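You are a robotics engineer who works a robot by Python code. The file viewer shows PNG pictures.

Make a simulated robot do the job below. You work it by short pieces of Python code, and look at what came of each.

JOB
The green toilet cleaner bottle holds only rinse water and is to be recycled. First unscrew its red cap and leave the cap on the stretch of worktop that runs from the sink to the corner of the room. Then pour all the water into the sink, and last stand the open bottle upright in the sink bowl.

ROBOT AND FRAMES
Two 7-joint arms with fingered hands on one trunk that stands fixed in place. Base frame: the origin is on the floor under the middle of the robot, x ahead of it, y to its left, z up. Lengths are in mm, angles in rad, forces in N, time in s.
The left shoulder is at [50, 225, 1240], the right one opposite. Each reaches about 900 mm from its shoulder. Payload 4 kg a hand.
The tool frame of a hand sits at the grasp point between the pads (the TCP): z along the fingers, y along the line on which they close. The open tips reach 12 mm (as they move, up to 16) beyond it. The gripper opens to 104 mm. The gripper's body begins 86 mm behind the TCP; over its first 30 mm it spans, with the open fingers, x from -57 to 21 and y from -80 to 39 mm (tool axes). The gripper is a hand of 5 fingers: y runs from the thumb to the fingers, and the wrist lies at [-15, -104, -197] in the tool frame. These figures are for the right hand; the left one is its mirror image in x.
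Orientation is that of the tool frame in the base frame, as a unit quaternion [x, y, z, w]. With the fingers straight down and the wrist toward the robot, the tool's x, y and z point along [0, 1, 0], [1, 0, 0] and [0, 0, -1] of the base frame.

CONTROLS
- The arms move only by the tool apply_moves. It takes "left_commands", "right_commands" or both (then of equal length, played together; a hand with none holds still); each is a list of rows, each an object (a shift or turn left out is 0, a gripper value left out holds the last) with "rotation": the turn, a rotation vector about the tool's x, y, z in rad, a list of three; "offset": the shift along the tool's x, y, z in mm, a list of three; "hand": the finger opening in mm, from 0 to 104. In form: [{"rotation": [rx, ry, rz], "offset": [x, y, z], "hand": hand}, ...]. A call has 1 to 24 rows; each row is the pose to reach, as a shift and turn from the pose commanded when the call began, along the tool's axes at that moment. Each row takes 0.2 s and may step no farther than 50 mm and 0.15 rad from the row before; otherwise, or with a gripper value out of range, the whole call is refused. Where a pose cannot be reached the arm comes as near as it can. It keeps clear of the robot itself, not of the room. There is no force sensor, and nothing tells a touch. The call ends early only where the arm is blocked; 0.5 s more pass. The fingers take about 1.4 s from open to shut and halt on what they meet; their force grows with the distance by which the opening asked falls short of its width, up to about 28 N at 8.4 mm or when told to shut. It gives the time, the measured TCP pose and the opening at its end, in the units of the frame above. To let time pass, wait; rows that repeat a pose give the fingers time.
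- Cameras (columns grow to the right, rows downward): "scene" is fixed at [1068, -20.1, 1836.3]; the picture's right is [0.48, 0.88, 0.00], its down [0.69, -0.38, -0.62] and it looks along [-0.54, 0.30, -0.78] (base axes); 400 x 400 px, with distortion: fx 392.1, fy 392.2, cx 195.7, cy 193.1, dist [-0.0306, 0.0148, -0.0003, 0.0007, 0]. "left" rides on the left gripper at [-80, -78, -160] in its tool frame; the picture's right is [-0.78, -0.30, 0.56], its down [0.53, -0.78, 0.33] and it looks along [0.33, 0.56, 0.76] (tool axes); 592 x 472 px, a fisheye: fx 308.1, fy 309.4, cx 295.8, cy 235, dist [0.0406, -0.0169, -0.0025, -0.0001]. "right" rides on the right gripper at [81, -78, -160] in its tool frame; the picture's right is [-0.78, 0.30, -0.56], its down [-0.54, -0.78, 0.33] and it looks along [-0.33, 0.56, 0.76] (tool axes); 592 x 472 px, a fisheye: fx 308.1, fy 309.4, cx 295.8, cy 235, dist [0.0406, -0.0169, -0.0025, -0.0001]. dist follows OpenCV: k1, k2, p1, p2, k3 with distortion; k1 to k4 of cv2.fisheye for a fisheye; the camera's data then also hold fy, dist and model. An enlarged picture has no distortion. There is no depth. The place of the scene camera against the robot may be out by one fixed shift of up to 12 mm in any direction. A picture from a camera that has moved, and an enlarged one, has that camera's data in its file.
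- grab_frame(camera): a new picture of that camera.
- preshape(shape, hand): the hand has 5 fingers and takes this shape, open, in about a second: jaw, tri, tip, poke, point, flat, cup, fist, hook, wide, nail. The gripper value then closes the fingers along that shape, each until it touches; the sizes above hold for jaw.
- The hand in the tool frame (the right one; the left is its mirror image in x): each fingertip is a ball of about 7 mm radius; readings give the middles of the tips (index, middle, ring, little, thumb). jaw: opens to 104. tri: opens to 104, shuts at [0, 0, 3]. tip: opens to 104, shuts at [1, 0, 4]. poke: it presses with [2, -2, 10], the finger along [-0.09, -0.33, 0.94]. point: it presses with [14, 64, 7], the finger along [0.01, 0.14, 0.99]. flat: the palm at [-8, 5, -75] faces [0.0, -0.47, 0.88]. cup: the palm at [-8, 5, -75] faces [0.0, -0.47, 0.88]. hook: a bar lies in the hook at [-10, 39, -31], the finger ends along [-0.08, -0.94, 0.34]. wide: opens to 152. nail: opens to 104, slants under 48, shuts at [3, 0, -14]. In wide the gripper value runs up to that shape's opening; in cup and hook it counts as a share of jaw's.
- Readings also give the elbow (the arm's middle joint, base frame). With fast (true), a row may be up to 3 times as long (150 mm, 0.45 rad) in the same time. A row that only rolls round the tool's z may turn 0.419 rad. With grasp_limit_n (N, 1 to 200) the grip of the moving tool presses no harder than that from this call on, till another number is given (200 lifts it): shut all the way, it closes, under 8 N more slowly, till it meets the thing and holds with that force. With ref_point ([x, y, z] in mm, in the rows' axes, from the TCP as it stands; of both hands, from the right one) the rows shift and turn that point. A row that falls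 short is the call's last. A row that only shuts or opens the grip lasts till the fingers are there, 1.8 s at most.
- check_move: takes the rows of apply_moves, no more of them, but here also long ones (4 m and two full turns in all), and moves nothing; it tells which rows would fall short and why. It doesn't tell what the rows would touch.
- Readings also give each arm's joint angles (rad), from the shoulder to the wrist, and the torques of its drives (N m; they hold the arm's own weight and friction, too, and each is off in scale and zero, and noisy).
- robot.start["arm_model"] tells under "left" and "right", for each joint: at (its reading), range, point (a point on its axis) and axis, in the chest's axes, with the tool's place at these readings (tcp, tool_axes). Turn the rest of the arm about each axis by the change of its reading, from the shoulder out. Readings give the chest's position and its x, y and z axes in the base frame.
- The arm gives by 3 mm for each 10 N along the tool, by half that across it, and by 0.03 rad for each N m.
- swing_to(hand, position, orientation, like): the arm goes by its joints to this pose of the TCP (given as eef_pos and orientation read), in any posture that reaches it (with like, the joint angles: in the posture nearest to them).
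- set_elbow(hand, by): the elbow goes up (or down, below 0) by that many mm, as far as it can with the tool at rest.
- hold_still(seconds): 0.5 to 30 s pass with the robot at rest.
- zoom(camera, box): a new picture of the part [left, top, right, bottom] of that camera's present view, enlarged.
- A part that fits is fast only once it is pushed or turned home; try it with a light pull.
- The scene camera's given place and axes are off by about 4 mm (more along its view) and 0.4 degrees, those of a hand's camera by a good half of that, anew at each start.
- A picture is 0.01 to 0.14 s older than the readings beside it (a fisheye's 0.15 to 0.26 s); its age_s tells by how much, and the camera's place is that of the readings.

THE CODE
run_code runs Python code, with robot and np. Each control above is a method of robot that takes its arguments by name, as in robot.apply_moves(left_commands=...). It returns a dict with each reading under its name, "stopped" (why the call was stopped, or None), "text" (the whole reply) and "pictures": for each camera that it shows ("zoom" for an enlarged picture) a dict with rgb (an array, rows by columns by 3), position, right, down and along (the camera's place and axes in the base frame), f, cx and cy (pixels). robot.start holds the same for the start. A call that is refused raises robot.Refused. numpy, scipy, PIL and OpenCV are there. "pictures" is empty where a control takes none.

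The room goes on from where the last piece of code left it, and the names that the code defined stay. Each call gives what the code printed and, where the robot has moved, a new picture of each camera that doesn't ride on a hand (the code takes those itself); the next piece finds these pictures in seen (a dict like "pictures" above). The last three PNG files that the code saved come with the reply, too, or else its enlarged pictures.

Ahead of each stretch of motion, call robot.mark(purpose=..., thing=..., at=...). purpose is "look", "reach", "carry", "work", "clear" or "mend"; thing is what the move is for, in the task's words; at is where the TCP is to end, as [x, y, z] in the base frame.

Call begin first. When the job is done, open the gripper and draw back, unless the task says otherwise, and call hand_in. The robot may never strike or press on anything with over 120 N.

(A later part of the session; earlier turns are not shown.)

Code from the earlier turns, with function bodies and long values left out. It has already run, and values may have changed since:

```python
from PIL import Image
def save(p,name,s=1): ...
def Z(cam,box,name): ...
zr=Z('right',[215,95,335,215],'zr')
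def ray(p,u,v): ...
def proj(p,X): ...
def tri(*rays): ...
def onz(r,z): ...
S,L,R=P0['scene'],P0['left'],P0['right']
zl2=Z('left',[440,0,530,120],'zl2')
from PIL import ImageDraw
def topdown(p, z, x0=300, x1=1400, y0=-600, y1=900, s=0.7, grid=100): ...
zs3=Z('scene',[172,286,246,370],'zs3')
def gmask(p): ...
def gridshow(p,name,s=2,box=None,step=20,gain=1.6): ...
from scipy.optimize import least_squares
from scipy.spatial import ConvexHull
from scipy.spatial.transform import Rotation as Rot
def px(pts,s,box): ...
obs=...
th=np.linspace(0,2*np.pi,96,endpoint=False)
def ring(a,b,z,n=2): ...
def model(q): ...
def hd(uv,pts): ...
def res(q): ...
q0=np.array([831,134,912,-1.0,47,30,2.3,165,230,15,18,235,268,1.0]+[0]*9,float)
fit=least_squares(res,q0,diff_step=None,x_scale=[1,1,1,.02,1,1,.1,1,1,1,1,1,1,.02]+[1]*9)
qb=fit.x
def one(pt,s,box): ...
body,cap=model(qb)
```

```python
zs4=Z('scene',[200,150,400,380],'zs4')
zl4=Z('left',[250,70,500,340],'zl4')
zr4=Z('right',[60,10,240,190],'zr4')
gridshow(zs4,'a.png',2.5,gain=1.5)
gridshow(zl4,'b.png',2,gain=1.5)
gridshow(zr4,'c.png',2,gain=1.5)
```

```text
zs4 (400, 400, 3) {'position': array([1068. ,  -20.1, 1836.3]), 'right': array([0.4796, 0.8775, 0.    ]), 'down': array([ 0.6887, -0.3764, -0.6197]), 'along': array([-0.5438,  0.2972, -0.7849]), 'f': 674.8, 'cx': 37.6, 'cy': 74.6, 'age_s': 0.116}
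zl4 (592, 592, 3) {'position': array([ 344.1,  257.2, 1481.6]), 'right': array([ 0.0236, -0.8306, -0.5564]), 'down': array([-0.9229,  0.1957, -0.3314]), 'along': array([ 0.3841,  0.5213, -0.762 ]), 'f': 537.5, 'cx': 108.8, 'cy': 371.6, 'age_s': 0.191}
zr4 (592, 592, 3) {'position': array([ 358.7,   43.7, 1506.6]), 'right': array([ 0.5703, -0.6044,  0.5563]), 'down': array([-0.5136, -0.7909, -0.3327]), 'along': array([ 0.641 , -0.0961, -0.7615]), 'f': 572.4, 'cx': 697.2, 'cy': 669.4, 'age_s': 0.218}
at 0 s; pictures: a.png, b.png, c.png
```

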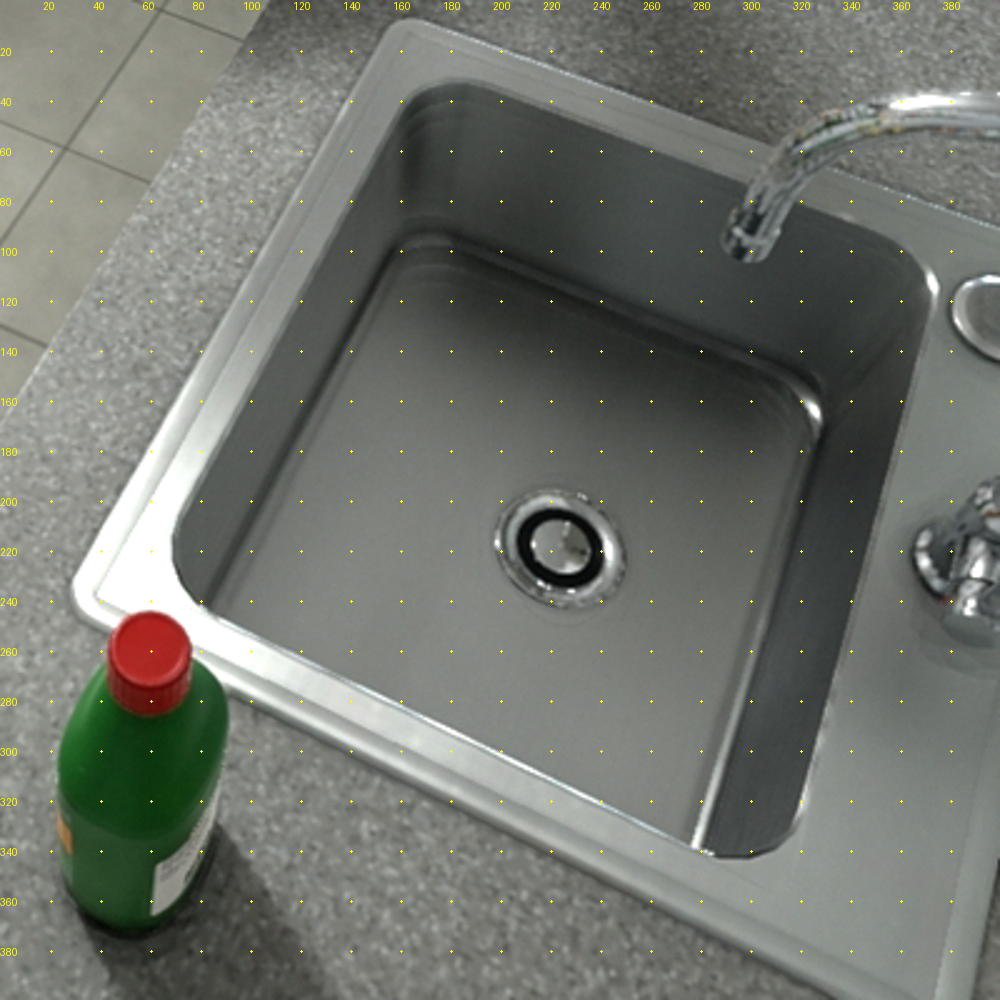

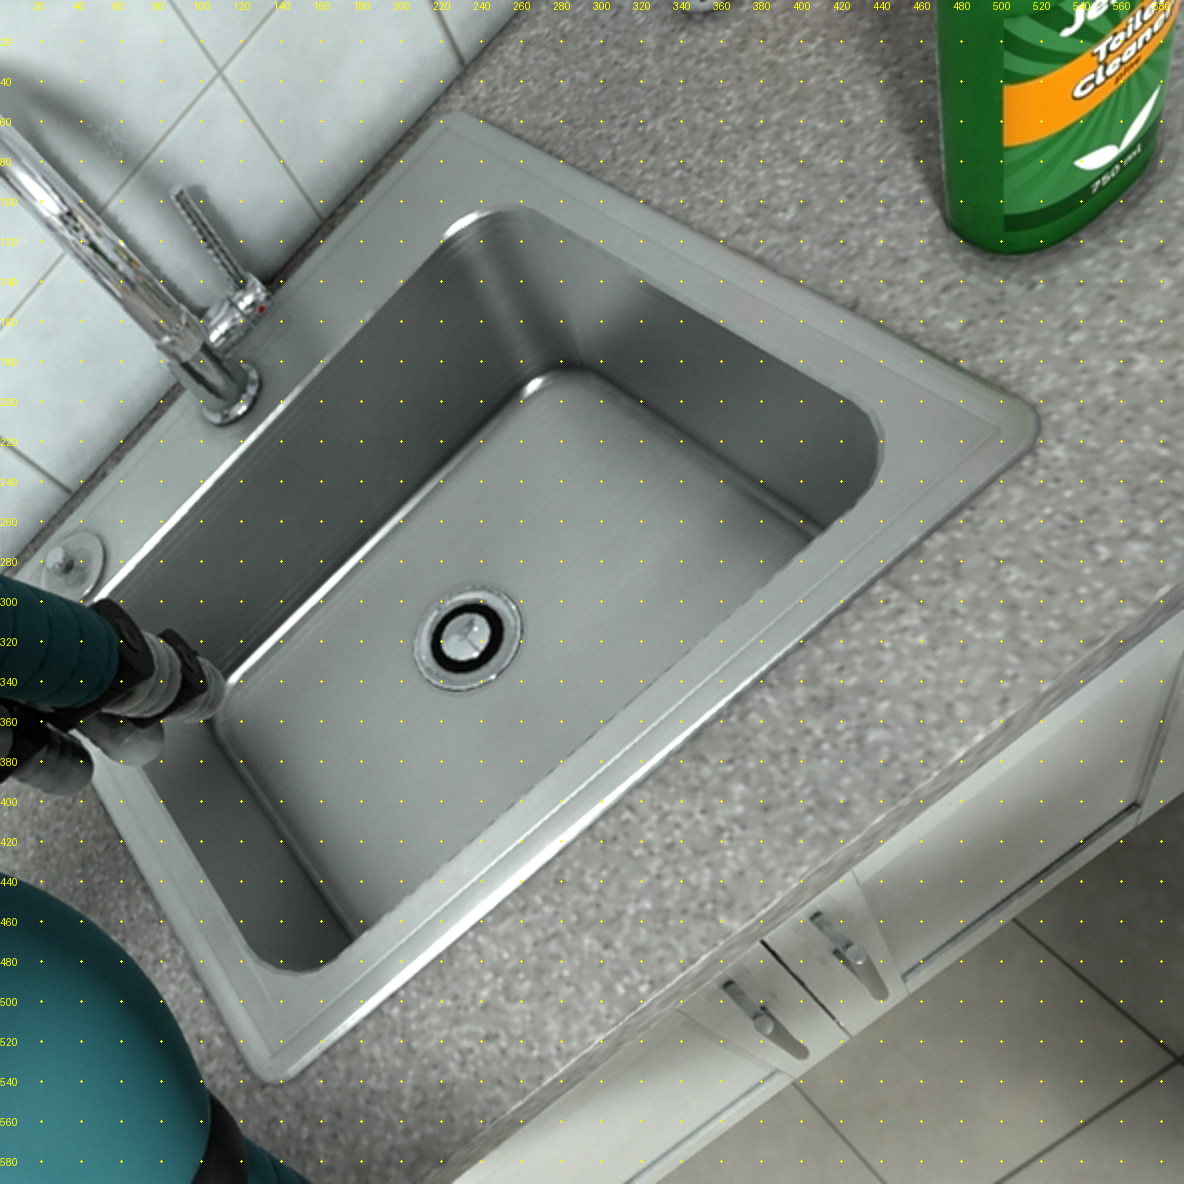

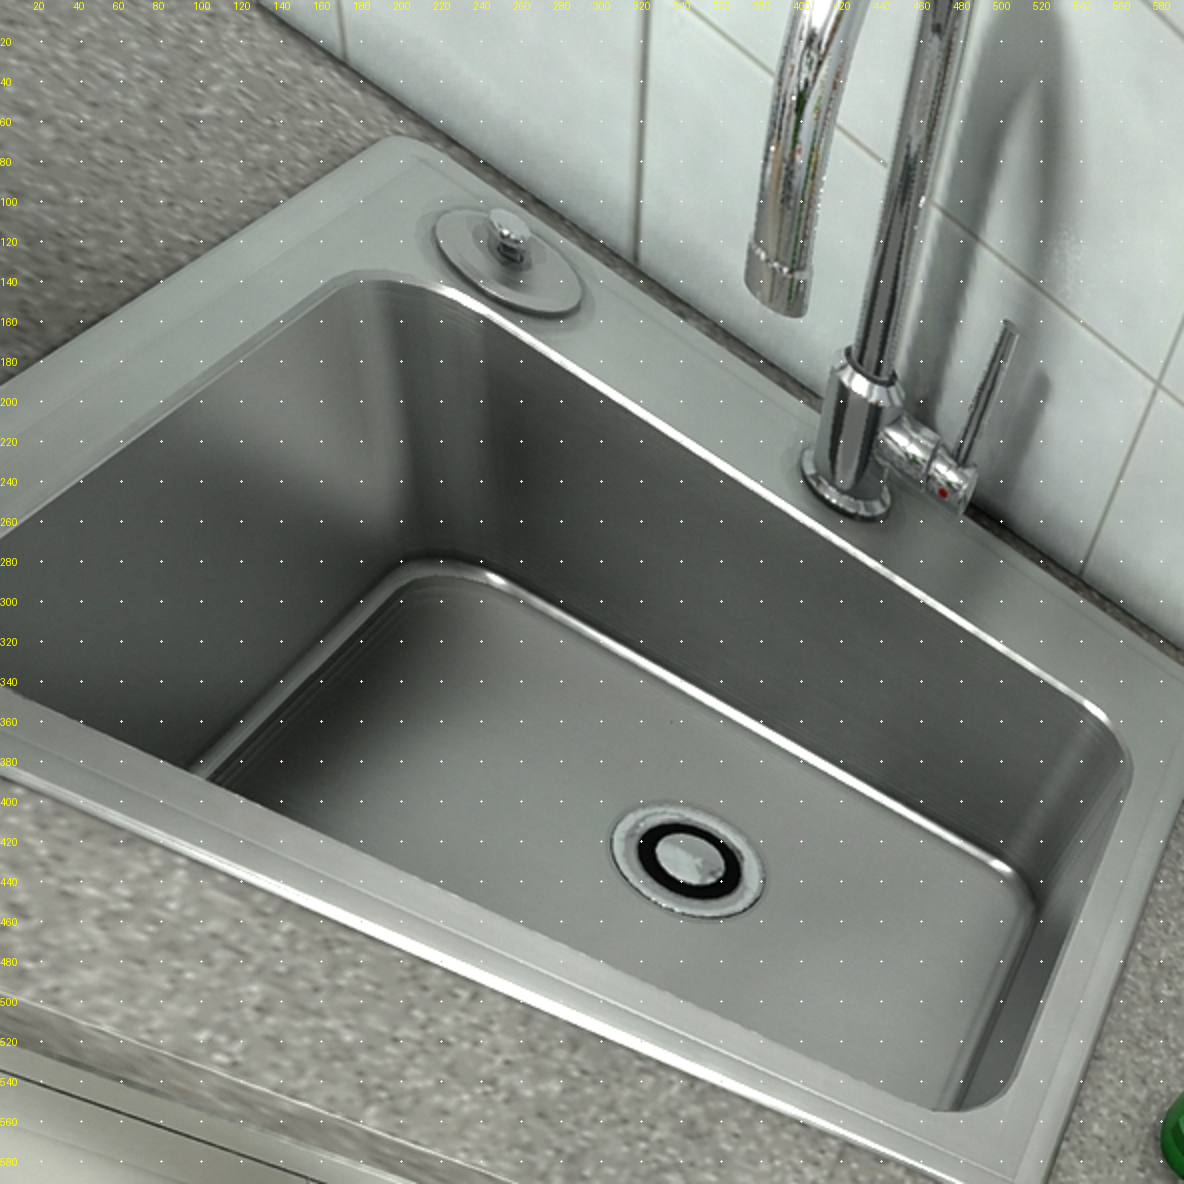

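```python
O=[0,0]
rs=lambda pt: ray(zs4,*one(pt,2.5,O)); rl=lambda pt: ray(zl4,*one(pt,2,O)); rr=lambda pt: ray(zr4,*one(pt,2,O))
print('drain',tri(rs((560,548)),rl((468,637)),rr((688,860))), tri(rl((468,637)),rr((688,860))))
print('spout',tri(rs((745,248)),rl((182,352)),rr((778,300))))
print('red dot',tri(rs((947,599)),rl((261,309)),rr((943,492))))
print('rim inner mitre near right',tri(rs((96,596)),rl((1002,430))))
zz=914
edges={'front':[rs((195,485)),rs((390,120)),rl((850,515)),rl((360,945)),rr((0,687)),rr((900,1100))],
'right':[rs((230,622)),rs((690,848)),rl((570,225)),rl((850,400)),rr((1120,815)),rr((1030,1040))],
'back':[rs((925,330)),rs((808,790)),rl((430,250)),rl((100,598)),rr((480,305)),rr((1070,695))],
'left':[rs((500,88)),rs((880,232)),rl((235,930)),rl((150,770)),rr((0,540)),rr((320,297))],
'counter':[rs((0,425)),rs((250,28)),rl((1184,578)),rl((440,1170)),rr((0,990)),rr((480,1170))]}
ang=np.radians(33.7)
N=np.array([np.cos(ang),np.sin(ang),0]); T=np.array([-np.sin(ang),np.cos(ang),0])
for k,v in edges.items():
    print(k,[( round(onz(r,zz)@N), round(onz(r,zz)@T)) for r in v])
for nm,X in [('bottle',qb[:3]),('drain',[752,520,0]),('spout',[773,534,0])]: print(nm,np.dot(X,N),np.dot(X,T))
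for z in (745,755,765):
    print(z,'floor edges',[( round(onz(r,z)@N), round(onz(r,z)@T)) for r in [rs((300,435)),rs((600,305)),rs((760,640)),rl((400,525)),rl((700,445)),rl((290,850)),rr((700,697)),rr((300,685)),rr((995,1010))]])
```

```text
drain (array([754.5, 521.7, 749.5]), [1.3, 0.9, 0.9]) (array([753.4, 520.1, 751.3]), [0.6, 0.6])
spout (array([ 769.8,  536.2, 1114.6]), [1.0, 3.2, 3.4])
red dot (array([944.2, 580.8, 967.1]), [1.2, 0.6, 1.6])
rim inner mitre near right (array([697.6, 182.8, 917.6]), [0.0, 0.0])
front [(701, -141), (699, 189), (702, -165), (700, 184), (704, 205), (705, -165)]
right [(757, -212), (1028, -214), (996, -220), (753, -213), (996, -217), (783, -216)]
back [(1075, 182), (1076, -154), (1080, -157), (1076, 202), (1076, 202), (1074, -157)]
left [(758, 255), (1032, 250), (764, 247), (909, 241), (772, 242), (1010, 244)]
counter [(575, -160), (572, 226), (576, -219), (574, 216), (577, 137), (577, -22)]
bottle 768.2277490528584 -350.04904320652406
drain 914.1486021150826 15.373134066955396
spout 939.3874606640945 15.36875880037418
745 floor edges [(720, 18), (881, 234), (1060, 17), (1054, -10), (906, -203), (885, 236), (1059, 64), (904, 225), (925, -199)]
755 floor edges [(721, 12), (881, 226), (1058, 11), (1045, -10), (899, -200), (879, 233), (1049, 61), (896, 220), (918, -199)]
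765 floor edges [(722, 7), (881, 218), (1057, 5), (1037, -9), (893, -197), (872, 230), (1039, 58), (889, 215), (910, -199)]
at 0 s; pictures: none, as the robot has not moved
```

```python
AM=robot.start['arm_model']; CH=np.array([0,0,1240.])
def fk(h,q,full=False):
    m=AM[h]; Rm=np.eye(3); t=np.zeros(3); pts=[]; axs=[]
    for i in range(7):
        a=np.array(m['axis'][i]); a/=np.linalg.norm(a); p=np.array(m['point'][i])
        pts.append(Rm@p+t+CH); axs.append(Rm@a)
        Ri=Rot.from_rotvec(a*(q[i]-m['at'][i])).as_matrix()
        t=t+Rm@(p-Ri@p); Rm=Rm@Ri
    P=Rm@np.array(m['tcp'])+t+CH; Rt=Rm@np.array(m['tool_axes']).T
    return (P,Rt,np.array(pts),np.array(axs)) if full else (P,Rt)
def ik(h,P,Rt,q0,iters=60,center=0.0):
    q=np.array(q0,float); rg=np.array(AM[h]['range']); lo,hi=rg[:,0]+.03,rg[:,1]-.03
    for it in range(iters):
        p,r,pts,axs=fk(h,q,True)
        e=np.r_[(P-p)/300,Rot.from_matrix(Rt@r.T).as_rotvec()]
        J=np.vstack([np.cross(axs,p-pts).T/300,axs.T])
        Jp=J.T@np.linalg.inv(J@J.T+1e-4*np.eye(6))
        dq=Jp@e
        u=(q-(lo+hi)/2)/((hi-lo)/2)
        if it<iters-10: dq+=(np.eye(7)-Jp@J)@(-center*u**5)
        dq*=min(1,.3/max(1e-9,abs(dq).max()))
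        q=np.clip(q+dq,lo,hi)
        if center==0 and np.linalg.norm(e)<1e-4: break
    p,r,pts,axs=fk(h,q,True)
    return q,np.linalg.norm(P-p),np.linalg.norm(Rot.from_matrix(Rt@r.T).as_rotvec()),pts
def Rside(psi,p):
    psi,p=np.radians([psi,p])
    z=np.array([np.cos(psi)*np.cos(p),np.sin(psi)*np.cos(p),-np.sin(p)]); y=np.array([-np.sin(psi),np.cos(psi),0])
    return np.stack([np.cross(y,z),y,z],1)
def Rdown(hd):
    a=np.radians(hd); y=np.array([np.cos(a),np.sin(a),0]); z=np.array([0,0,-1.])
    return np.stack([np.cross(y,z),y,z],1)
qL0=np.array(AM['left']['at']); qR0=np.array(AM['right']['at'])
np.set_printoptions(suppress=True,precision=2,linewidth=160)
for C in ([520,0,1190],[560,40,1190],[600,60,1190],[520,40,1120]):
    print('cap',C)
    for sgn in (1,-1):
        q=qR0.copy()
        for hd in range(20,20+sgn*220,sgn*20):
            q,ep,er,pts=ik('right',np.array(C,float),Rdown(hd),q,iters=30,center=0.1)
            print(hd,q,round(ep,1),round(er,3),pts[3].round(),pts[5].round())
            if ep>2 or er>.02: break
```

```text
cap [520, 0, 1190]
20 [ 1.9   0.48 -1.52  1.85  1.35 -1.36  1.08] 0.0 0.0 [ 352. -369. 1344.] [ 427.  -50. 1387.]
40 [ 1.82  0.54 -1.44  1.82  1.47 -1.24  0.65] 0.0 0.0 [ 351. -387. 1319.] [ 450.  -79. 1387.]
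60 [ 1.73  0.54 -1.35  1.73  1.65 -1.21  0.18] 0.0 0.0 [ 355. -389. 1294.] [ 481.  -98. 1387.]
80 [ 1.65  0.5  -1.26  1.6   1.83 -1.3  -0.27] 0.0 0.0 [ 365. -376. 1273.] [ 517. -105. 1387.]
100 [ 1.61  0.42 -1.2   1.44  1.97 -1.46 -0.66] 0.0 0.0 [ 377. -350. 1261.] [ 553. -100. 1387.]
120 [ 1.63  0.32 -1.2   1.26  2.09 -1.64 -1.02] 0.0 0.0 [ 387. -318. 1266.] [ 585.  -83. 1387.]
140 [ 1.68  0.22 -1.28  1.09  2.19 -1.83 -1.37] 0.0 0.0 [ 393. -283. 1283.] [ 610.  -56. 1387.]
160 [ 1.77  0.12 -1.46  0.93  2.31 -1.98 -1.75] 1.2 0.006 [ 392. -246. 1312.] [ 623.  -22. 1387.]
180 [ 1.94 -0.01 -1.85  0.81  2.53 -1.98 -2.22] 18.9 0.086 [ 379. -204. 1360.] [ 625.   15. 1388.]
20 [ 1.9   0.48 -1.52  1.85  1.35 -1.36  1.08] 0.0 0.0 [ 352. -369. 1344.] [ 427.  -50. 1387.]
0 [ 1.99  0.39 -1.61  1.83  1.34 -1.5   1.45] 0.0 0.0 [ 353. -339. 1374.] [ 416.  -15. 1387.]
-20 [ 2.09  0.28 -1.73  1.75  1.43 -1.61  1.78] 0.0 0.0 [ 348. -301. 1408.] [ 417.   22. 1387.]
-40 [ 2.18  0.15 -1.85  1.63  1.6  -1.7   2.05] 0.0 0.0 [ 340. -259. 1434.] [ 430.   56. 1387.]
-60 [ 2.23  0.03 -1.95  1.48  1.79 -1.78  2.28] 0.0 0.0 [ 333. -218. 1447.] [ 455.   83. 1387.]
-80 [ 2.23 -0.06 -2.04  1.31  1.98 -1.87  2.49] 0.0 0.0 [ 331. -185. 1446.] [ 487.  100. 1387.]
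-100 [ 2.2  -0.13 -2.12  1.13  2.16 -1.97  2.71] 0.0 0.0 [ 334. -162. 1435.] [ 523.  105. 1387.]
-120 [ 2.21 -0.22 -2.3   0.97  2.45 -1.98  2.9 ] 7.9 0.036 [ 329. -135. 1432.] [ 559.   98. 1387.]
cap [560, 40, 1190]
20 [ 1.88  0.34 -1.53  1.65  1.33 -1.33  1.02] 0.0 0.0 [ 371. -323. 1342.] [ 467.  -10. 1387.]
40 [ 1.8   0.39 -1.44  1.61  1.45 -1.22  0.59] 0.0 0.0 [ 372. -340. 1317.] [ 490.  -39. 1387.]
60 [ 1.72  0.39 -1.35  1.52  1.62 -1.21  0.12] 0.0 0.0 [ 377. -340. 1292.] [ 521.  -58. 1387.]
80 [ 1.65  0.34 -1.25  1.37  1.79 -1.31 -0.34] 0.0 0.0 [ 385. -324. 1273.] [ 557.  -65. 1387.]
100 [ 1.63  0.25 -1.19  1.19  1.93 -1.49 -0.75] 0.0 0.0 [ 393. -294. 1266.] [ 593.  -60. 1387.]
120 [ 1.65  0.14 -1.2   0.97  2.04 -1.69 -1.13] 0.0 0.0 [ 398. -255. 1275.] [ 625.  -43. 1387.]
140 [ 1.71 -0.   -1.27  0.71  2.11 -1.91 -1.52] 0.0 0.0 [ 396. -206. 1293.] [ 650.  -16. 1387.]
160 [ 1.81 -0.21 -1.56  0.33  2.28 -1.98 -2.01] 33.6 0.153 [ 379. -134. 1320.] [ 664.   18. 1389.]
20 [ 1.88  0.34 -1.53  1.65  1.33 -1.33  1.02] 0.0 0.0 [ 371. -323. 1342.] [ 467.  -10. 1387.]
0 [ 1.95  0.25 -1.61  1.62  1.31 -1.48  1.38] 0.0 0.0 [ 370. -294. 1367.] [ 456.   25. 1387.]
-20 [ 2.03  0.14 -1.71  1.53  1.39 -1.61  1.69] 0.0 0.0 [ 364. -256. 1393.] [ 457.   62. 1387.]
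-40 [ 2.1   0.02 -1.82  1.39  1.54 -1.71  1.95] 0.0 0.0 [ 355. -213. 1412.] [ 470.   96. 1387.]
-60 [ 2.13 -0.1  -1.92  1.2   1.71 -1.83  2.17] 0.0 0.0 [ 348. -172. 1417.] [ 495.  123. 1387.]
-80 [ 2.11 -0.21 -1.99  0.98  1.86 -1.96  2.36] 0.0 0.0 [ 346. -136. 1406.] [ 527.  140. 1387.]
-100 [ 2.12 -0.35 -2.25  0.72  2.19 -1.98  2.51] 12.0 0.054 [ 334.  -92. 1397.] [ 563.  146. 1388.]
cap [600, 60, 1190]
20 [ 1.85  0.25 -1.52  1.45  1.32 -1.31  0.92] 0.0 0.0 [ 381. -291. 1335.] [ 507.   10. 1387.]
40 [ 1.77  0.29 -1.43  1.42  1.44 -1.22  0.48] 0.0 0.0 [ 384. -305. 1311.] [ 530.  -19. 1387.]
60 [ 1.7   0.28 -1.32  1.31  1.61 -1.23  0.01] 0.0 0.0 [ 389. -302. 1288.] [ 561.  -38. 1387.]
80 [ 1.65  0.21 -1.23  1.14  1.77 -1.34 -0.45] 0.0 0.0 [ 394. -281. 1274.] [ 597.  -45. 1387.]
100 [ 1.65  0.11 -1.18  0.91  1.9  -1.53 -0.88] 0.0 0.0 [ 398. -244. 1274.] [ 633.  -40. 1387.]
120 [ 1.7  -0.06 -1.18  0.57  1.97 -1.77 -1.32] 0.0 0.0 [ 395. -187. 1291.] [ 665.  -23. 1387.]
140 [ 1.79 -0.3  -1.23  0.06  1.95 -1.98 -1.84] 4.4 0.072 [ 369. -102. 1318.] [ 676.   -2. 1388.]
20 [ 1.85  0.25 -1.52  1.45  1.32 -1.31  0.92] 0.0 0.0 [ 381. -291. 1335.] [ 507.   10. 1387.]
0 [ 1.91  0.16 -1.59  1.42  1.28 -1.46  1.28] 0.0 0.0 [ 379. -263. 1354.] [ 496.   45. 1387.]
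-20 [ 1.97  0.06 -1.68  1.32  1.33 -1.6   1.58] 0.0 0.0 [ 374. -225. 1374.] [ 497.   82. 1387.]
-40 [ 2.02 -0.07 -1.78  1.16  1.45 -1.73  1.83] 0.0 0.0 [ 366. -182. 1386.] [ 510.  116. 1387.]
-60 [ 2.02 -0.2  -1.86  0.93  1.58 -1.87  2.02] 0.0 0.0 [ 358. -136. 1383.] [ 535.  143. 1387.]
-80 [ 1.99 -0.36 -2.    0.6   1.73 -1.98  2.15] 5.1 0.023 [ 346.  -85. 1364.] [ 567.  160. 1387.]
cap [520, 40, 1120]
20 [ 1.79  0.38 -1.59  1.85  1.19 -1.31  1.2 ] 0.0 0.0 [ 374. -336. 1313.] [ 427.  -10. 1317.]
40 [ 1.72  0.45 -1.52  1.83  1.3  -1.16  0.77] 0.0 0.0 [ 370. -358. 1289.] [ 450.  -39. 1317.]
60 [ 1.64  0.47 -1.44  1.74  1.5  -1.1   0.27] 0.0 0.0 [ 370. -365. 1265.] [ 481.  -58. 1317.]
80 [ 1.56  0.43 -1.33  1.62  1.71 -1.17 -0.23] 0.0 0.0 [ 376. -355. 1241.] [ 517.  -65. 1317.]
100 [ 1.51  0.36 -1.25  1.45  1.87 -1.34 -0.66] 0.0 0.0 [ 384. -330. 1226.] [ 553.  -60. 1317.]
120 [ 1.51  0.26 -1.24  1.27  1.99 -1.54 -1.03] 0.0 0.0 [ 393. -296. 1227.] [ 585.  -43. 1317.]
140 [ 1.56  0.15 -1.3   1.09  2.09 -1.73 -1.39] 0.0 0.0 [ 399. -259. 1242.] [ 610.  -16. 1317.]
160 [ 1.63  0.04 -1.41  0.92  2.16 -1.91 -1.75] 0.0 0.0 [ 400. -219. 1264.] [ 623.   18. 1317.]
180 [ 1.76 -0.07 -1.69  0.78  2.32 -1.98 -2.16] 7.2 0.032 [ 392. -180. 1301.] [ 624.   55. 1317.]
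20 [ 1.79  0.38 -1.59  1.85  1.19 -1.31  1.2 ] 0.0 0.0 [ 374. -336. 1313.] [ 427.  -10. 1317.]
0 [ 1.86  0.28 -1.65  1.82  1.19 -1.48  1.57] 0.0 0.0 [ 378. -303. 1335.] [ 416.   25. 1317.]
-20 [ 1.94  0.17 -1.75  1.73  1.3  -1.61  1.89] 0.0 0.0 [ 376. -263. 1363.] [ 417.   62. 1317.]
-40 [ 2.02  0.04 -1.85  1.6   1.49 -1.69  2.16] 0.0 0.0 [ 368. -221. 1388.] [ 430.   96. 1317.]
-60 [ 2.07 -0.07 -1.94  1.43  1.7  -1.76  2.39] 0.0 0.0 [ 360. -183. 1399.] [ 455.  123. 1317.]
-80 [ 2.07 -0.16 -2.02  1.25  1.9  -1.85  2.59] 0.0 0.0 [ 355. -152. 1397.] [ 487.  140. 1317.]
-100 [ 2.04 -0.22 -2.08  1.07  2.08 -1.94  2.8 ] 0.0 0.0 [ 356. -132. 1384.] [ 523.  145. 1317.]
-120 [ 2.05 -0.29 -2.25  0.9   2.37 -1.97  2.97] 0.8 0.021 [ 349. -109. 1381.] [ 559.  138. 1317.]
at 0 s; pictures: none, as the robot has not moved
```

```python
z1=Z('scene',[0,0,130,170],'a'); save(z1,'a.png',2)
z2=Z('scene',[90,0,260,100],'b'); save(z2,'b.png',2)
```

```text
a (400, 400, 3) {'position': array([1068. ,  -20.1, 1836.3]), 'right': array([0.48, 0.88, 0.  ]), 'down': array([ 0.69, -0.38, -0.62]), 'along': array([-0.54,  0.3 , -0.78]), 'f': 910.5, 'cx': 488.8, 'cy': 453.5, 'age_s': 0.116}
b (400, 400, 3) {'position': array([1068. ,  -20.1, 1836.3]), 'right': array([0.48, 0.88, 0.  ]), 'down': array([ 0.69, -0.38, -0.62]), 'along': array([-0.54,  0.3 , -0.78]), 'f': 915.0, 'cx': 248.9, 'cy': 491.3, 'age_s': 0.116}
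at 0 s; pictures: a.png, b.png
```

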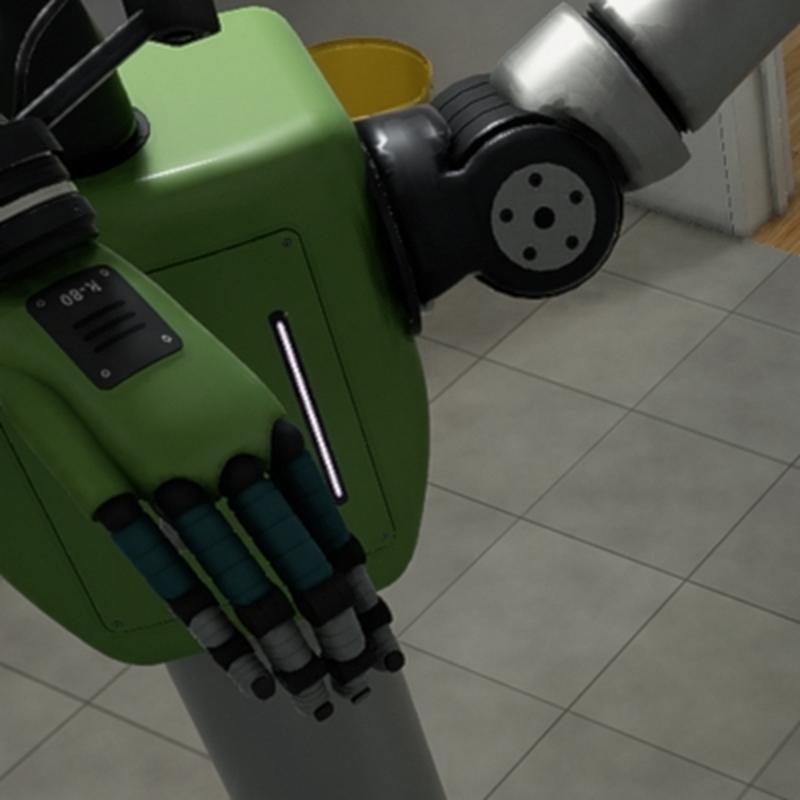

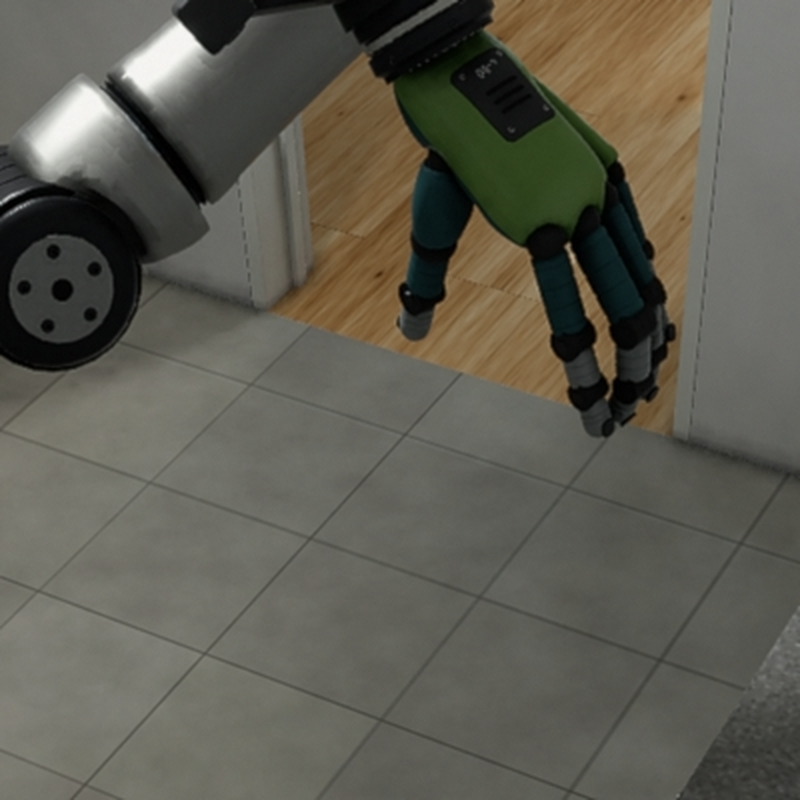

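```python
st=robot.start
def pose(r,h): return np.array(r[h+'_eef_pos'],float),Rot.from_quat(r[h+'_orientation']).as_matrix()
PL,RL=pose(st,'left')
def intool(r,P,Rm,x=0):
    o=Rm.T@(r[0]-P); d=Rm.T@r[1]
    return (o+d*(x-o[0])/d[0]).round()
for nm,pt,x in [('thumb tip',(414,325),0),('thumb dj',(422,298),0),('thumb mj',(433,250),0),('thumb base',(450,168),0),('thumb inner',(472,205),0),('thumb inner2',(456,250),0),('index knuckle',(548,243),-8),('index pip',(573,343),-7),('index tip',(597,420),-6),('palm edge',(500,232),-15),('palm edge',(450,168),-15)]:
    print(nm,intool(ray(z2,*one(pt,2,O)),PL,RL,x))
for nm,pt,x in [('thumb tip',(680,785),0),('thumb dj',(655,750),0),('thumb mj',(575,715),0),('thumb base',(410,610),0),('thumb inner',(520,570),0),('thumb inner2',(600,680),0),('web',(420,535),0),('index knuckle',(435,385),-8),('index pip',(540,420),-7),('palm edge',(460,430),-15),('palm edge',(430,520),-15)]:
    print(nm,intool(ray(L,*one(pt,2,O)),PL,RL,x))
for nm,a_,b_ in [('thumb mj',(433,250),(575,715)),('thumb base',(450,168),(410,610)),('index knuckle',(548,243),(435,385)),('pip',(573,343),(540,420))]:
    X,e=tri(ray(z2,*one(a_,2,O)),ray(L,*one(b_,2,O))); print(nm,RL.T@(X-PL),e)
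```

```text
thumb tip [  0. -64.  -3.]
thumb dj [  0. -58. -20.]
thumb mj [  0. -50. -48.]
thumb base [  0. -38. -92.]
thumb inner [  0. -25. -79.]
thumb inner2 [  0. -35. -53.]
index knuckle [ -8.  25. -82.]
index pip [ -7.  40. -37.]
index tip [-6. 54. -2.]
palm edge [-15.   3. -82.]
palm edge [ -15.  -25. -102.]
thumb tip [  0. -67.   2.]
thumb dj [  0. -56.  -5.]
thumb mj [  0. -45. -38.]
thumb base [  0. -26. -83.]
thumb inner [  0.  -7. -43.]
thumb inner2 [  0. -35. -22.]
web [  0.  -6. -77.]
index knuckle [ -8.  37. -71.]
index pip [ -7.  53. -19.]
palm edge [-15.  14. -74.]
palm edge [-15. -16. -89.]
thumb mj [ -5.05 -47.48 -49.3 ] [2.1, 2.1]
thumb base [ -8.75 -32.34 -95.  ] [2.4, 2.4]
index knuckle [-12.82  26.4  -81.5 ] [2.9, 2.9]
pip [-11.97  39.97 -36.6 ] [3.9, 3.9]
at 0 s; pictures: none, as the robot has not moved
```

```python
from scipy.spatial.transform import Slerp
PIT=32; HG=135; DU=2
B0=np.array([833.,135,912.5]); PSI=-58
def NT(n,t,z): return n*N+t*T+np.array([0,0,z])
def hdg(a): a=np.radians(a); return np.array([np.cos(a),np.sin(a),0])
UP=np.array([0,0,1.])
Rg=Rside(PSI,PIT); Pg=B0+UP*HG+DU*hdg(PSI)
def track(h,poses,q,center=0.1,show=1,lab=None):
    for i,(P,Rm) in enumerate(poses):
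        q,ep,er,pts=ik(h,P,Rm,q,iters=22,center=center)
        if show and (i%show==0 or i==len(poses)-1 or ep>2): print(lab[i] if lab else i,q,round(ep,1),round(er,3),'el',pts[3].round(),'wr',pts[5].round())
    return q
def lerp(a,b,n):
    s=Slerp([0,1],Rot.from_matrix([a[1],b[1]]))
    return [(a[0]+(b[0]-a[0])*t,s(t).as_matrix()) for t in np.linspace(0,1,n+1)[1:]]
q=track('left',lerp((PL,RL),(Pg,Rg),8),qL0,show=4); qg=q
print('unscrew'); PU=np.array([530,20,1070.])
qu=track('left',lerp((Pg,Rg),(PU,Rg),4),qg,show=4)
mouth_t=Rg.T@(B0+UP*262-Pg); base_t=Rg.T@(B0-Pg); print(mouth_t,base_t)
def pourpose(psi,dirn,theta,M):
    Rm=Rot.from_rotvec(np.cross(UP,hdg(dirn))*np.radians(theta)).as_matrix()@Rside(psi,PIT)
    return M-Rm@mouth_t,Rm
for psi,dirn,n,t in [(-58,32,850,-90),(-30,60,850,-70),(0,90,830,-40),(-30,-120,800,-120),(10,-80,830,-120)]:
    print('psi',psi,'dir',dirn)
    ths=list(range(0,166,15))
    ps=[pourpose(psi,dirn,a,NT(n,t,np.interp(a,[0,45,70,90,120,165],[1200,1150,1070,1000,960,940]))) for a in ths]
    q=track('left',lerp((PU,Rg),ps[0],5),qu,show=0)
    track('left',ps,q,show=2,lab=ths)
```

```text
0 [-0.02  2.08  0.54  2.07  1.73 -1.33  1.19] 0.0 0.0 el [  71.  525. 1421.] wr [ 329.  326. 1481.]
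4 [-0.85  2.36  0.72  1.75  1.23 -0.56  1.92] 0.0 0.0 el [ 253.  462. 1399.] wr [ 510.  281. 1299.]
6 [-1.12  2.54  0.78  1.37  0.72 -0.28  2.59] 72.5 0.102 el [ 323.  413. 1356.] wr [ 601.  277. 1238.]
7 [-1.12  2.54  0.9   1.23  0.29 -0.27  2.97] 222.9 0.291 el [ 323.  411. 1357.] wr [ 623.  291. 1292.]
unscrew
0 [-1.12  2.54  0.91  1.52  0.26 -0.48  2.97] 147.6 0.225 el [ 323.  411. 1358.] wr [ 570.  219. 1252.]
1 [-1.12  2.53  0.92  1.8   0.23 -0.71  2.97] 101.4 0.21 el [ 322.  413. 1357.] wr [ 501.  169. 1225.]
2 [-1.12  2.51  0.95  2.05  0.22 -0.94  2.97] 83.1 0.216 el [ 318.  418. 1356.] wr [ 426.  140. 1214.]
3 [-1.12  2.54  1.    2.28  0.24 -1.21  2.97] 82.5 0.254 el [ 322.  410. 1359.] wr [ 351.  114. 1216.]
[-106.64   -0.    -69.  ] [115.55  -0.    69.84]
psi -58 dir 32
0 [-1.12  2.37  0.4   1.14  1.09  0.31  2.28] 14.1 0.019 el [ 290.  463. 1335.] wr [ 578.  488. 1175.]
30 [-1.02  2.54 -0.07  1.19  0.95  0.67  2.97] 44.5 0.042 el [ 305.  425. 1373.] wr [ 550.  522. 1174.]
45 [-1.03  2.54 -0.26  1.2   1.01  0.91  2.97] 103.6 0.16 el [ 304.  429. 1371.] wr [ 514.  571. 1160.]
60 [-1.12  2.54 -0.36  1.15  1.05  1.12  2.97] 137.6 0.303 el [ 313.  430. 1347.] wr [ 494.  602. 1130.]
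75 [-1.12  2.54 -0.4   1.02  1.06  1.32  2.97] 142.3 0.618 el [ 313.  431. 1346.] wr [ 508.  626. 1164.]
90 [-1.12  2.54 -0.43  0.85  1.06  1.51  2.97] 178.5 0.972 el [ 313.  431. 1346.] wr [ 527.  645. 1213.]
105 [-1.12  2.54 -0.47  0.62  1.09  1.77  2.97] 226.9 1.358 el [ 312.  432. 1347.] wr [ 547.  657. 1287.]
120 [-1.12  2.54 -0.43  0.06  1.12  1.98  2.97] 334.2 2.045 el [ 313.  431. 1346.] wr [ 558.  620. 1463.]
135 [-1.02  2.54 -0.39  0.36  1.1   1.95  2.97] 311.2 2.138 el [ 301.  431. 1372.] wr [ 552.  641. 1418.]
150 [-1.12  2.52 -0.35  0.15  1.09  1.98  2.97] 299.6 2.459 el [ 311.  434. 1345.] wr [ 559.  634. 1433.]
165 [-0.97  2.54 -0.51  0.36  0.85  1.89  2.87] 307.7 2.589 el [ 292.  432. 1386.] wr [ 532.  652. 1446.]
psi -30 dir 60
0 [-1.12  2.22  0.72  1.47  0.37 -0.51  2.97] 34.0 0.051 el [ 256.  496. 1323.] wr [ 546.  409. 1189.]
15 [-1.12  2.22  0.7   1.49  0.76 -0.41  2.83] 6.3 0.009 el [ 257.  496. 1323.] wr [ 541.  405. 1181.]
30 [-1.04  2.28  0.56  1.49  1.34 -0.29  2.55] 0.0 0.0 el [ 261.  484. 1345.] wr [ 542.  406. 1188.]
60 [-1.12  2.24  0.69  1.39  2.52 -0.44  1.7 ] 20.8 0.031 el [ 260.  492. 1324.] wr [ 556.  428. 1191.]
75 [-1.12  2.24  0.72  1.31  2.83 -0.59  1.51] 81.1 0.146 el [ 261.  492. 1325.] wr [ 568.  447. 1212.]
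90 [-1.12  2.18  0.88  1.25  2.83 -0.74  1.52] 168.5 0.346 el [ 248.  503. 1321.] wr [ 571.  468. 1259.]
105 [-1.12  2.15  0.99  1.18  2.83 -0.92  1.59] 207.6 0.483 el [ 240.  508. 1320.] wr [ 570.  493. 1298.]
120 [-1.12  2.13  1.1   1.09  2.83 -1.08  1.68] 246.6 0.627 el [ 235.  512. 1319.] wr [ 565.  522. 1334.]
135 [-1.12  2.11  1.21  1.01  2.83 -1.22  1.81] 279.1 0.756 el [ 228.  516. 1318.] wr [ 553.  553. 1369.]
150 [-1.12  2.08  1.32  0.95  2.83 -1.31  1.94] 316.7 0.897 el [ 220.  522. 1317.] wr [ 535.  583. 1398.]
165 [-1.12  2.04  1.42  0.91  2.83 -1.35  2.06] 357.0 1.058 el [ 209.  529. 1313.] wr [ 511.  612. 1418.]
psi 0 dir 90
0 [-1.12  2.28  0.87  1.61  0.54 -1.21  2.97] 78.3 0.123 el [ 271.  481. 1332.] wr [ 541.  322. 1225.]
15 [-1.12  2.26  0.96  1.63  0.67 -1.12  2.97] 96.6 0.196 el [ 266.  486. 1331.] wr [ 537.  315. 1251.]
30 [-1.12  2.23  1.02  1.64  0.81 -1.02  2.97] 106.5 0.274 el [ 259.  491. 1329.] wr [ 533.  315. 1271.]
45 [-1.12  2.2   1.06  1.64  0.97 -0.88  2.97] 106.4 0.343 el [ 253.  497. 1327.] wr [ 531.  324. 1281.]
60 [-1.12  2.17  1.06  1.65  1.05 -0.7   2.97] 138.4 0.48 el [ 245.  504. 1323.] wr [ 526.  336. 1280.]
75 [-1.12  2.12  1.06  1.66  1.13 -0.5   2.97] 177.6 0.616 el [ 233.  514. 1318.] wr [ 520.  354. 1277.]
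90 [-1.12  2.2   0.8   1.52  2.49 -0.12  2.37] 141.4 0.204 el [ 252.  500. 1322.] wr [ 542.  392. 1207.]
105 [-1.12  2.03  1.04  1.6   2.83 -0.19  1.94] 243.3 0.434 el [ 207.  531. 1305.] wr [ 515.  417. 1267.]
120 [-1.02  2.08  0.43  1.77  1.42  0.5   2.97] 128.5 0.872 el [ 210.  527. 1317.] wr [ 449.  421. 1115.]
135 [-1.12  2.49  0.14  1.31  1.55  1.05  2.97] 102.8 1.412 el [ 311.  435. 1344.] wr [ 545.  462. 1112.]
150 [-1.12  2.43  0.22  1.3   1.62  1.19  2.97] 149.7 1.57 el [ 299.  451. 1338.] wr [ 545.  471. 1118.]
165 [-1.12  2.34  0.36  1.34  1.69  1.29  2.97] 208.3 1.687 el [ 281.  473. 1330.] wr [ 542.  464. 1127.]
psi -30 dir -120
0 [-1.12  2.26  0.79  1.62  0.37 -0.71  2.97] 46.5 0.078 el [ 266.  486. 1329.] wr [ 532.  340. 1198.]
15 [-1.12  2.26  0.79  1.58  0.05 -0.83  2.97] 110.4 0.175 el [ 267.  485. 1329.] wr [ 540.  349. 1202.]
30 [-1.12  2.29  0.74  1.51 -0.2  -0.96  2.97] 154.6 0.238 el [ 273.  480. 1331.] wr [ 552.  364. 1196.]
45 [-1.12  2.33  0.66  1.42 -0.39 -1.1   2.97] 187.5 0.285 el [ 282.  470. 1334.] wr [ 566.  383. 1188.]
60 [-1.12  2.4   0.55  1.31 -0.51 -1.3   2.97] 252.6 0.378 el [ 297.  453. 1340.] wr [ 582.  403. 1181.]
75 [-1.12  2.47  0.43  1.2  -0.57 -1.53  2.97] 319.2 0.476 el [ 309.  437. 1345.] wr [ 596.  425. 1180.]
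90 [-1.12  2.52  0.32  1.1  -0.59 -1.76  2.97] 388.4 0.593 el [ 318.  424. 1348.] wr [ 606.  449. 1187.]
105 [-1.12  2.54  0.22  0.99 -0.64 -1.93  2.97] 412.6 0.65 el [ 320.  421. 1348.] wr [ 608.  485. 1200.]
120 [-1.12  2.54  0.16  0.89 -0.74 -1.98  2.93] 422.6 0.608 el [ 319.  422. 1348.] wr [ 609.  516. 1220.]
135 [-1.12  2.54  0.17  0.83 -0.92 -1.98  2.72] 407.5 0.562 el [ 320.  421. 1348.] wr [ 614.  523. 1237.]
150 [-1.12  2.54  0.18  0.8  -1.13 -1.98  2.49] 386.1 0.539 el [ 320.  421. 1348.] wr [ 616.  527. 1248.]
165 [-1.12  2.54  0.17  0.78 -1.33 -1.98  2.26] 358.8 0.529 el [ 320.  421. 1348.] wr [ 616.  532. 1251.]
psi 10 dir -80
0 [-1.12  2.54  0.93  1.39  0.73 -1.41  2.97] 136.8 0.133 el [ 323.  411. 1358.] wr [ 596.  244. 1277.]
15 [-1.12  2.54  0.81  1.38  0.61 -1.47  2.97] 148.3 0.107 el [ 323.  412. 1356.] wr [ 598.  269. 1243.]
30 [-1.12  2.54  0.68  1.36  0.51 -1.54  2.97] 160.2 0.153 el [ 322.  414. 1354.] wr [ 598.  299. 1212.]
45 [-1.12  2.54  0.55  1.34  0.41 -1.61  2.97] 172.8 0.228 el [ 322.  416. 1352.] wr [ 595.  333. 1185.]
60 [-1.12  2.54  0.44  1.3   0.31 -1.72  2.97] 224.1 0.34 el [ 321.  417. 1351.] wr [ 592.  370. 1166.]
75 [-1.12  2.54  0.33  1.26  0.22 -1.84  2.97] 278.9 0.472 el [ 321.  419. 1349.] wr [ 587.  406. 1154.]
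90 [-1.12  2.54  0.27  1.22  0.1  -1.98  2.88] 334.7 0.576 el [ 320.  420. 1349.] wr [ 586.  429. 1153.]
105 [-1.12  2.54  0.23  1.19 -0.09 -1.98  2.67] 338.3 0.53 el [ 320.  421. 1348.] wr [ 586.  446. 1154.]
120 [-1.12  2.54  0.21  1.17 -0.31 -1.98  2.43] 339.7 0.498 el [ 320.  421. 1348.] wr [ 586.  454. 1155.]
135 [-1.12  2.54  0.19  1.17 -0.52 -1.98  2.17] 324.4 0.494 el [ 320.  421. 1348.] wr [ 584.  461. 1153.]
150 [-1.12  2.54  0.16  1.17 -0.72 -1.93  1.93] 303.7 0.481 el [ 319.  422. 1348.] wr [ 580.  467. 1149.]
165 [-1.12  2.54  0.16  1.17 -0.9  -1.78  1.72] 275.0 0.423 el [ 319.  422. 1348.] wr [ 578.  466. 1147.]
at 0 s; pictures: none, as the robot has not moved
```

```python
def qtoT(h,r): return np.array(r[h+'_joint angles'])
qg,ep,er,pts=ik('left',Pg,Rg,[1.0,0.4,-0.5,1.0,0.5,0,0],iters=80,center=0.1)
print(qg,ep,er,pts[3],pts[5])
for seed in ([1.0,0.4,-0.8,1.0,0,0,0],[1.2,0.4,-1.2,1.0,1.5,0,0],[1.0,0.2,-0.2,1.0,-1.5,0,0],[1.4,0.4,-1.5,1.0,1.5,0,1.5]):
    q,ep,er,pts=ik('left',Pg,Rg,seed,iters=80,center=0.0); print(q,round(ep,1),round(er,3),pts[3].round(),pts[5].round())
print('unscrew')
qu=track('left',lerp((Pg,Rg),(PU,Rg),4),qg,show=4)
for psi,dirn,n,t in [(-58,32,850,-90),(-30,60,850,-70),(0,90,830,-40),(-30,-120,800,-120),(10,-80,830,-120)]:
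    print('psi',psi,'dir',dirn)
    ths=list(range(0,166,15))
    ps=[pourpose(psi,dirn,a,NT(n,t,np.interp(a,[0,45,70,90,120,165],[1200,1150,1070,1000,960,940]))) for a in ths]
    q=track('left',lerp((PU,Rg),ps[0],5),qu,show=0)
    track('left',ps,q,show=2,lab=ths)
```

```text
[ 0.91  0.07 -0.13  1.03  0.41 -0.82  0.94] 5.217532290852722e-13 1.825736853094334e-16 [ 337.64  247.68 1040.9 ] [ 652.6   226.64 1139.31]
[ 0.91  0.06 -0.1   1.03  0.4  -0.83  0.92] 0.0 0.0 [ 338.  243. 1040.] [ 653.  227. 1139.]
[ 0.91  0.09 -0.17  1.03  0.43 -0.81  0.97] 0.0 0.0 [ 338.  255. 1042.] [ 653.  227. 1139.]
[ 0.92 -0.13  0.25  1.03  0.22 -0.89  0.67] 0.0 0.0 [ 339.  183. 1045.] [ 653.  227. 1139.]
[ 1.22  0.47 -1.18  1.03  0.79 -0.51  1.66] 0.0 0.0 [ 354.  368. 1138.] [ 653.  227. 1139.]
unscrew
0 [ 0.71  0.1  -0.2   1.45  0.31 -0.99  1.14] 0.0 0.0 el [291. 255. 988.] wr [ 577.  198. 1145.]
3 [ 0.34  0.13 -0.48  2.26 -0.01 -1.39  1.51] 0.0 0.0 el [183. 262. 918.] wr [ 349.  113. 1162.]
psi -58 dir 32
0 [ 0.81  0.64 -0.16  1.14  1.09 -0.91  0.7 ] 0.0 0.0 el [ 268.  432. 1060.] wr [ 577.  488. 1165.]
30 [ 0.84  0.69 -0.22  1.18  1.19 -1.29  1.09] 0.0 0.0 el [ 266.  445. 1074.] wr [ 574.  486. 1188.]
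60 [ 0.94  0.71 -0.37  1.01  1.44 -1.56  1.34] 0.0 0.0 el [ 278.  448. 1095.] wr [ 595.  500. 1175.]
90 [ 1.14  0.59 -0.56  0.45  1.64 -1.8   1.35] 0.0 0.0 el [ 326.  411. 1130.] wr [ 635.  525. 1104.]
105 [ 1.31  0.49 -0.59  0.06  1.61 -1.98  1.34] 20.5 0.019 el [ 358.  380. 1176.] wr [ 641.  535. 1103.]
120 [ 1.31  0.5  -0.53  0.06  1.68 -1.98  1.57] 23.1 0.175 el [ 355.  385. 1177.] wr [ 636.  544. 1103.]
135 [ 1.31  0.52 -0.46  0.06  1.77 -1.98  1.82] 31.7 0.307 el [ 353.  391. 1179.] wr [ 631.  554. 1107.]
150 [ 1.3   0.53 -0.37  0.06  1.89 -1.98  2.09] 49.2 0.387 el [ 350.  395. 1176.] wr [ 625.  562. 1101.]
165 [ 1.27  0.53 -0.26  0.06  2.03 -1.98  2.39] 73.8 0.401 el [ 346.  398. 1168.] wr [ 618.  566. 1084.]
psi -30 dir 60
0 [ 0.65  0.49 -0.02  1.47  0.29 -1.    1.38] 0.0 0.0 el [ 254.  391. 1007.] wr [ 544.  410. 1165.]
30 [ 0.69  0.44  0.04  1.49  0.52 -1.37  1.58] 0.0 0.0 el [ 267.  374. 1008.] wr [ 542.  406. 1188.]
60 [ 0.71  0.43  0.07  1.39  0.83 -1.56  1.83] 0.0 0.0 el [ 272.  374. 1013.] wr [ 555.  428. 1175.]
90 [ 0.72  0.46  0.06  1.12  1.21 -1.59  1.96] 0.0 0.0 el [ 271.  382. 1018.] wr [ 578.  470. 1104.]
120 [ 0.89  0.5   0.    0.7   1.57 -1.7   2.07] 0.0 0.0 el [ 301.  392. 1062.] wr [ 607.  519. 1068.]
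150 [ 1.02  0.5   0.1   0.36  1.78 -1.87  2.3 ] 32.5 0.009 el [ 321.  396. 1097.] wr [ 604.  557. 1039.]
165 [ 0.98  0.51  0.21  0.36  1.91 -1.9   2.52] 59.6 0.023 el [ 313.  398. 1086.] wr [ 588.  568. 1018.]
psi 0 dir 90
0 [ 0.63  0.23  0.04  1.59 -0.44 -1.27  1.75] 0.0 0.0 el [268. 305. 977.] wr [ 539.  323. 1165.]
30 [ 0.69  0.06  0.21  1.61 -0.23 -1.46  1.85] 0.0 0.0 el [288. 251. 984.] wr [ 539.  319. 1188.]
60 [ 0.72 -0.02  0.38  1.58  0.05 -1.57  2.02] 0.0 0.0 el [294. 224. 989.] wr [ 539.  345. 1175.]
90 [ 0.68 -0.03  0.55  1.46  0.43 -1.54  2.17] 0.0 0.0 el [283. 225. 978.] wr [ 539.  392. 1104.]
120 [ 0.71  0.03  0.69  1.3   0.81 -1.59  2.35] 0.0 0.0 el [291. 247. 986.] wr [ 539.  449. 1068.]
150 [ 0.76  0.11  0.81  1.11  1.17 -1.59  2.55] 0.0 0.0 el [298. 276. 998.] wr [ 539.  500. 1029.]
165 [ 0.77  0.15  0.87  0.98  1.34 -1.57  2.63] 0.0 0.0 el [ 300.  291. 1003.] wr [ 539.  519. 1001.]
psi -30 dir -120
0 [ 0.61  0.4  -0.08  1.62  0.15 -1.1   1.49] 0.0 0.0 el [252. 361. 987.] wr [ 530.  340. 1165.]
30 [ 0.54  0.42 -0.09  1.43 -0.22 -0.55  1.43] 0.0 0.0 el [233. 367. 977.] wr [ 546.  368. 1084.]
60 [ 0.64  0.12  0.42  1.07 -0.88  0.26  1.23] 0.0 0.0 el [271. 276. 972.] wr [571. 412. 994.]
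90 [ 0.87  0.23  0.73  0.36 -0.83  1.09  0.49] 15.3 0.021 el [ 318.  318. 1034.] wr [589. 454. 903.]
105 [ 0.86  0.26  0.7   0.36 -0.84  1.27  0.36] 38.1 0.051 el [ 314.  327. 1033.] wr [583. 468. 903.]
120 [ 0.85  0.29  0.65  0.36 -0.85  1.43  0.22] 55.0 0.074 el [ 311.  336. 1034.] wr [577. 484. 905.]
135 [ 0.87  0.33  0.58  0.36 -0.89  1.57  0.08] 59.5 0.077 el [ 311.  347. 1040.] wr [579. 499. 921.]
150 [ 0.88  0.36  0.49  0.36 -0.95  1.68 -0.08] 58.0 0.068 el [ 312.  357. 1048.] wr [583. 511. 939.]
165 [ 0.91  0.39  0.38  0.36 -1.03  1.76 -0.27] 50.0 0.048 el [ 315.  364. 1058.] wr [591. 517. 960.]
psi 10 dir -80
0 [ 0.79  0.06 -0.07  1.33 -0.76 -1.35  2.01] 0.0 0.0 el [ 313.  245. 1009.] wr [ 605.  228. 1165.]
30 [ 0.69  0.21 -0.2   1.27 -1.04 -1.18  1.99] 0.0 0.0 el [284. 294. 989.] wr [ 599.  259. 1084.]
60 [ 0.64  0.36 -0.35  1.11 -1.39 -1.08  2.12] 0.0 0.0 el [261. 343. 986.] wr [590. 309. 994.]
90 [ 0.7   0.45 -0.65  0.75 -1.73 -1.2   2.33] 0.0 0.0 el [ 269.  367. 1006.] wr [580. 365. 896.]
120 [ 0.79  0.55 -0.96  0.65 -1.89 -1.27  2.21] 0.0 0.0 el [ 276.  395. 1033.] wr [572. 412. 887.]
150 [ 0.9   0.71 -1.26  0.8  -1.98 -1.19  1.92] 0.0 0.0 el [ 272.  439. 1072.] wr [568. 437. 925.]
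165 [ 0.98  0.77 -1.4   0.88 -2.04 -1.1   1.77] 0.0 0.0 el [ 272.  454. 1095.] wr [567. 439. 947.]
at 0 s; pictures: none, as the robot has not moved
```

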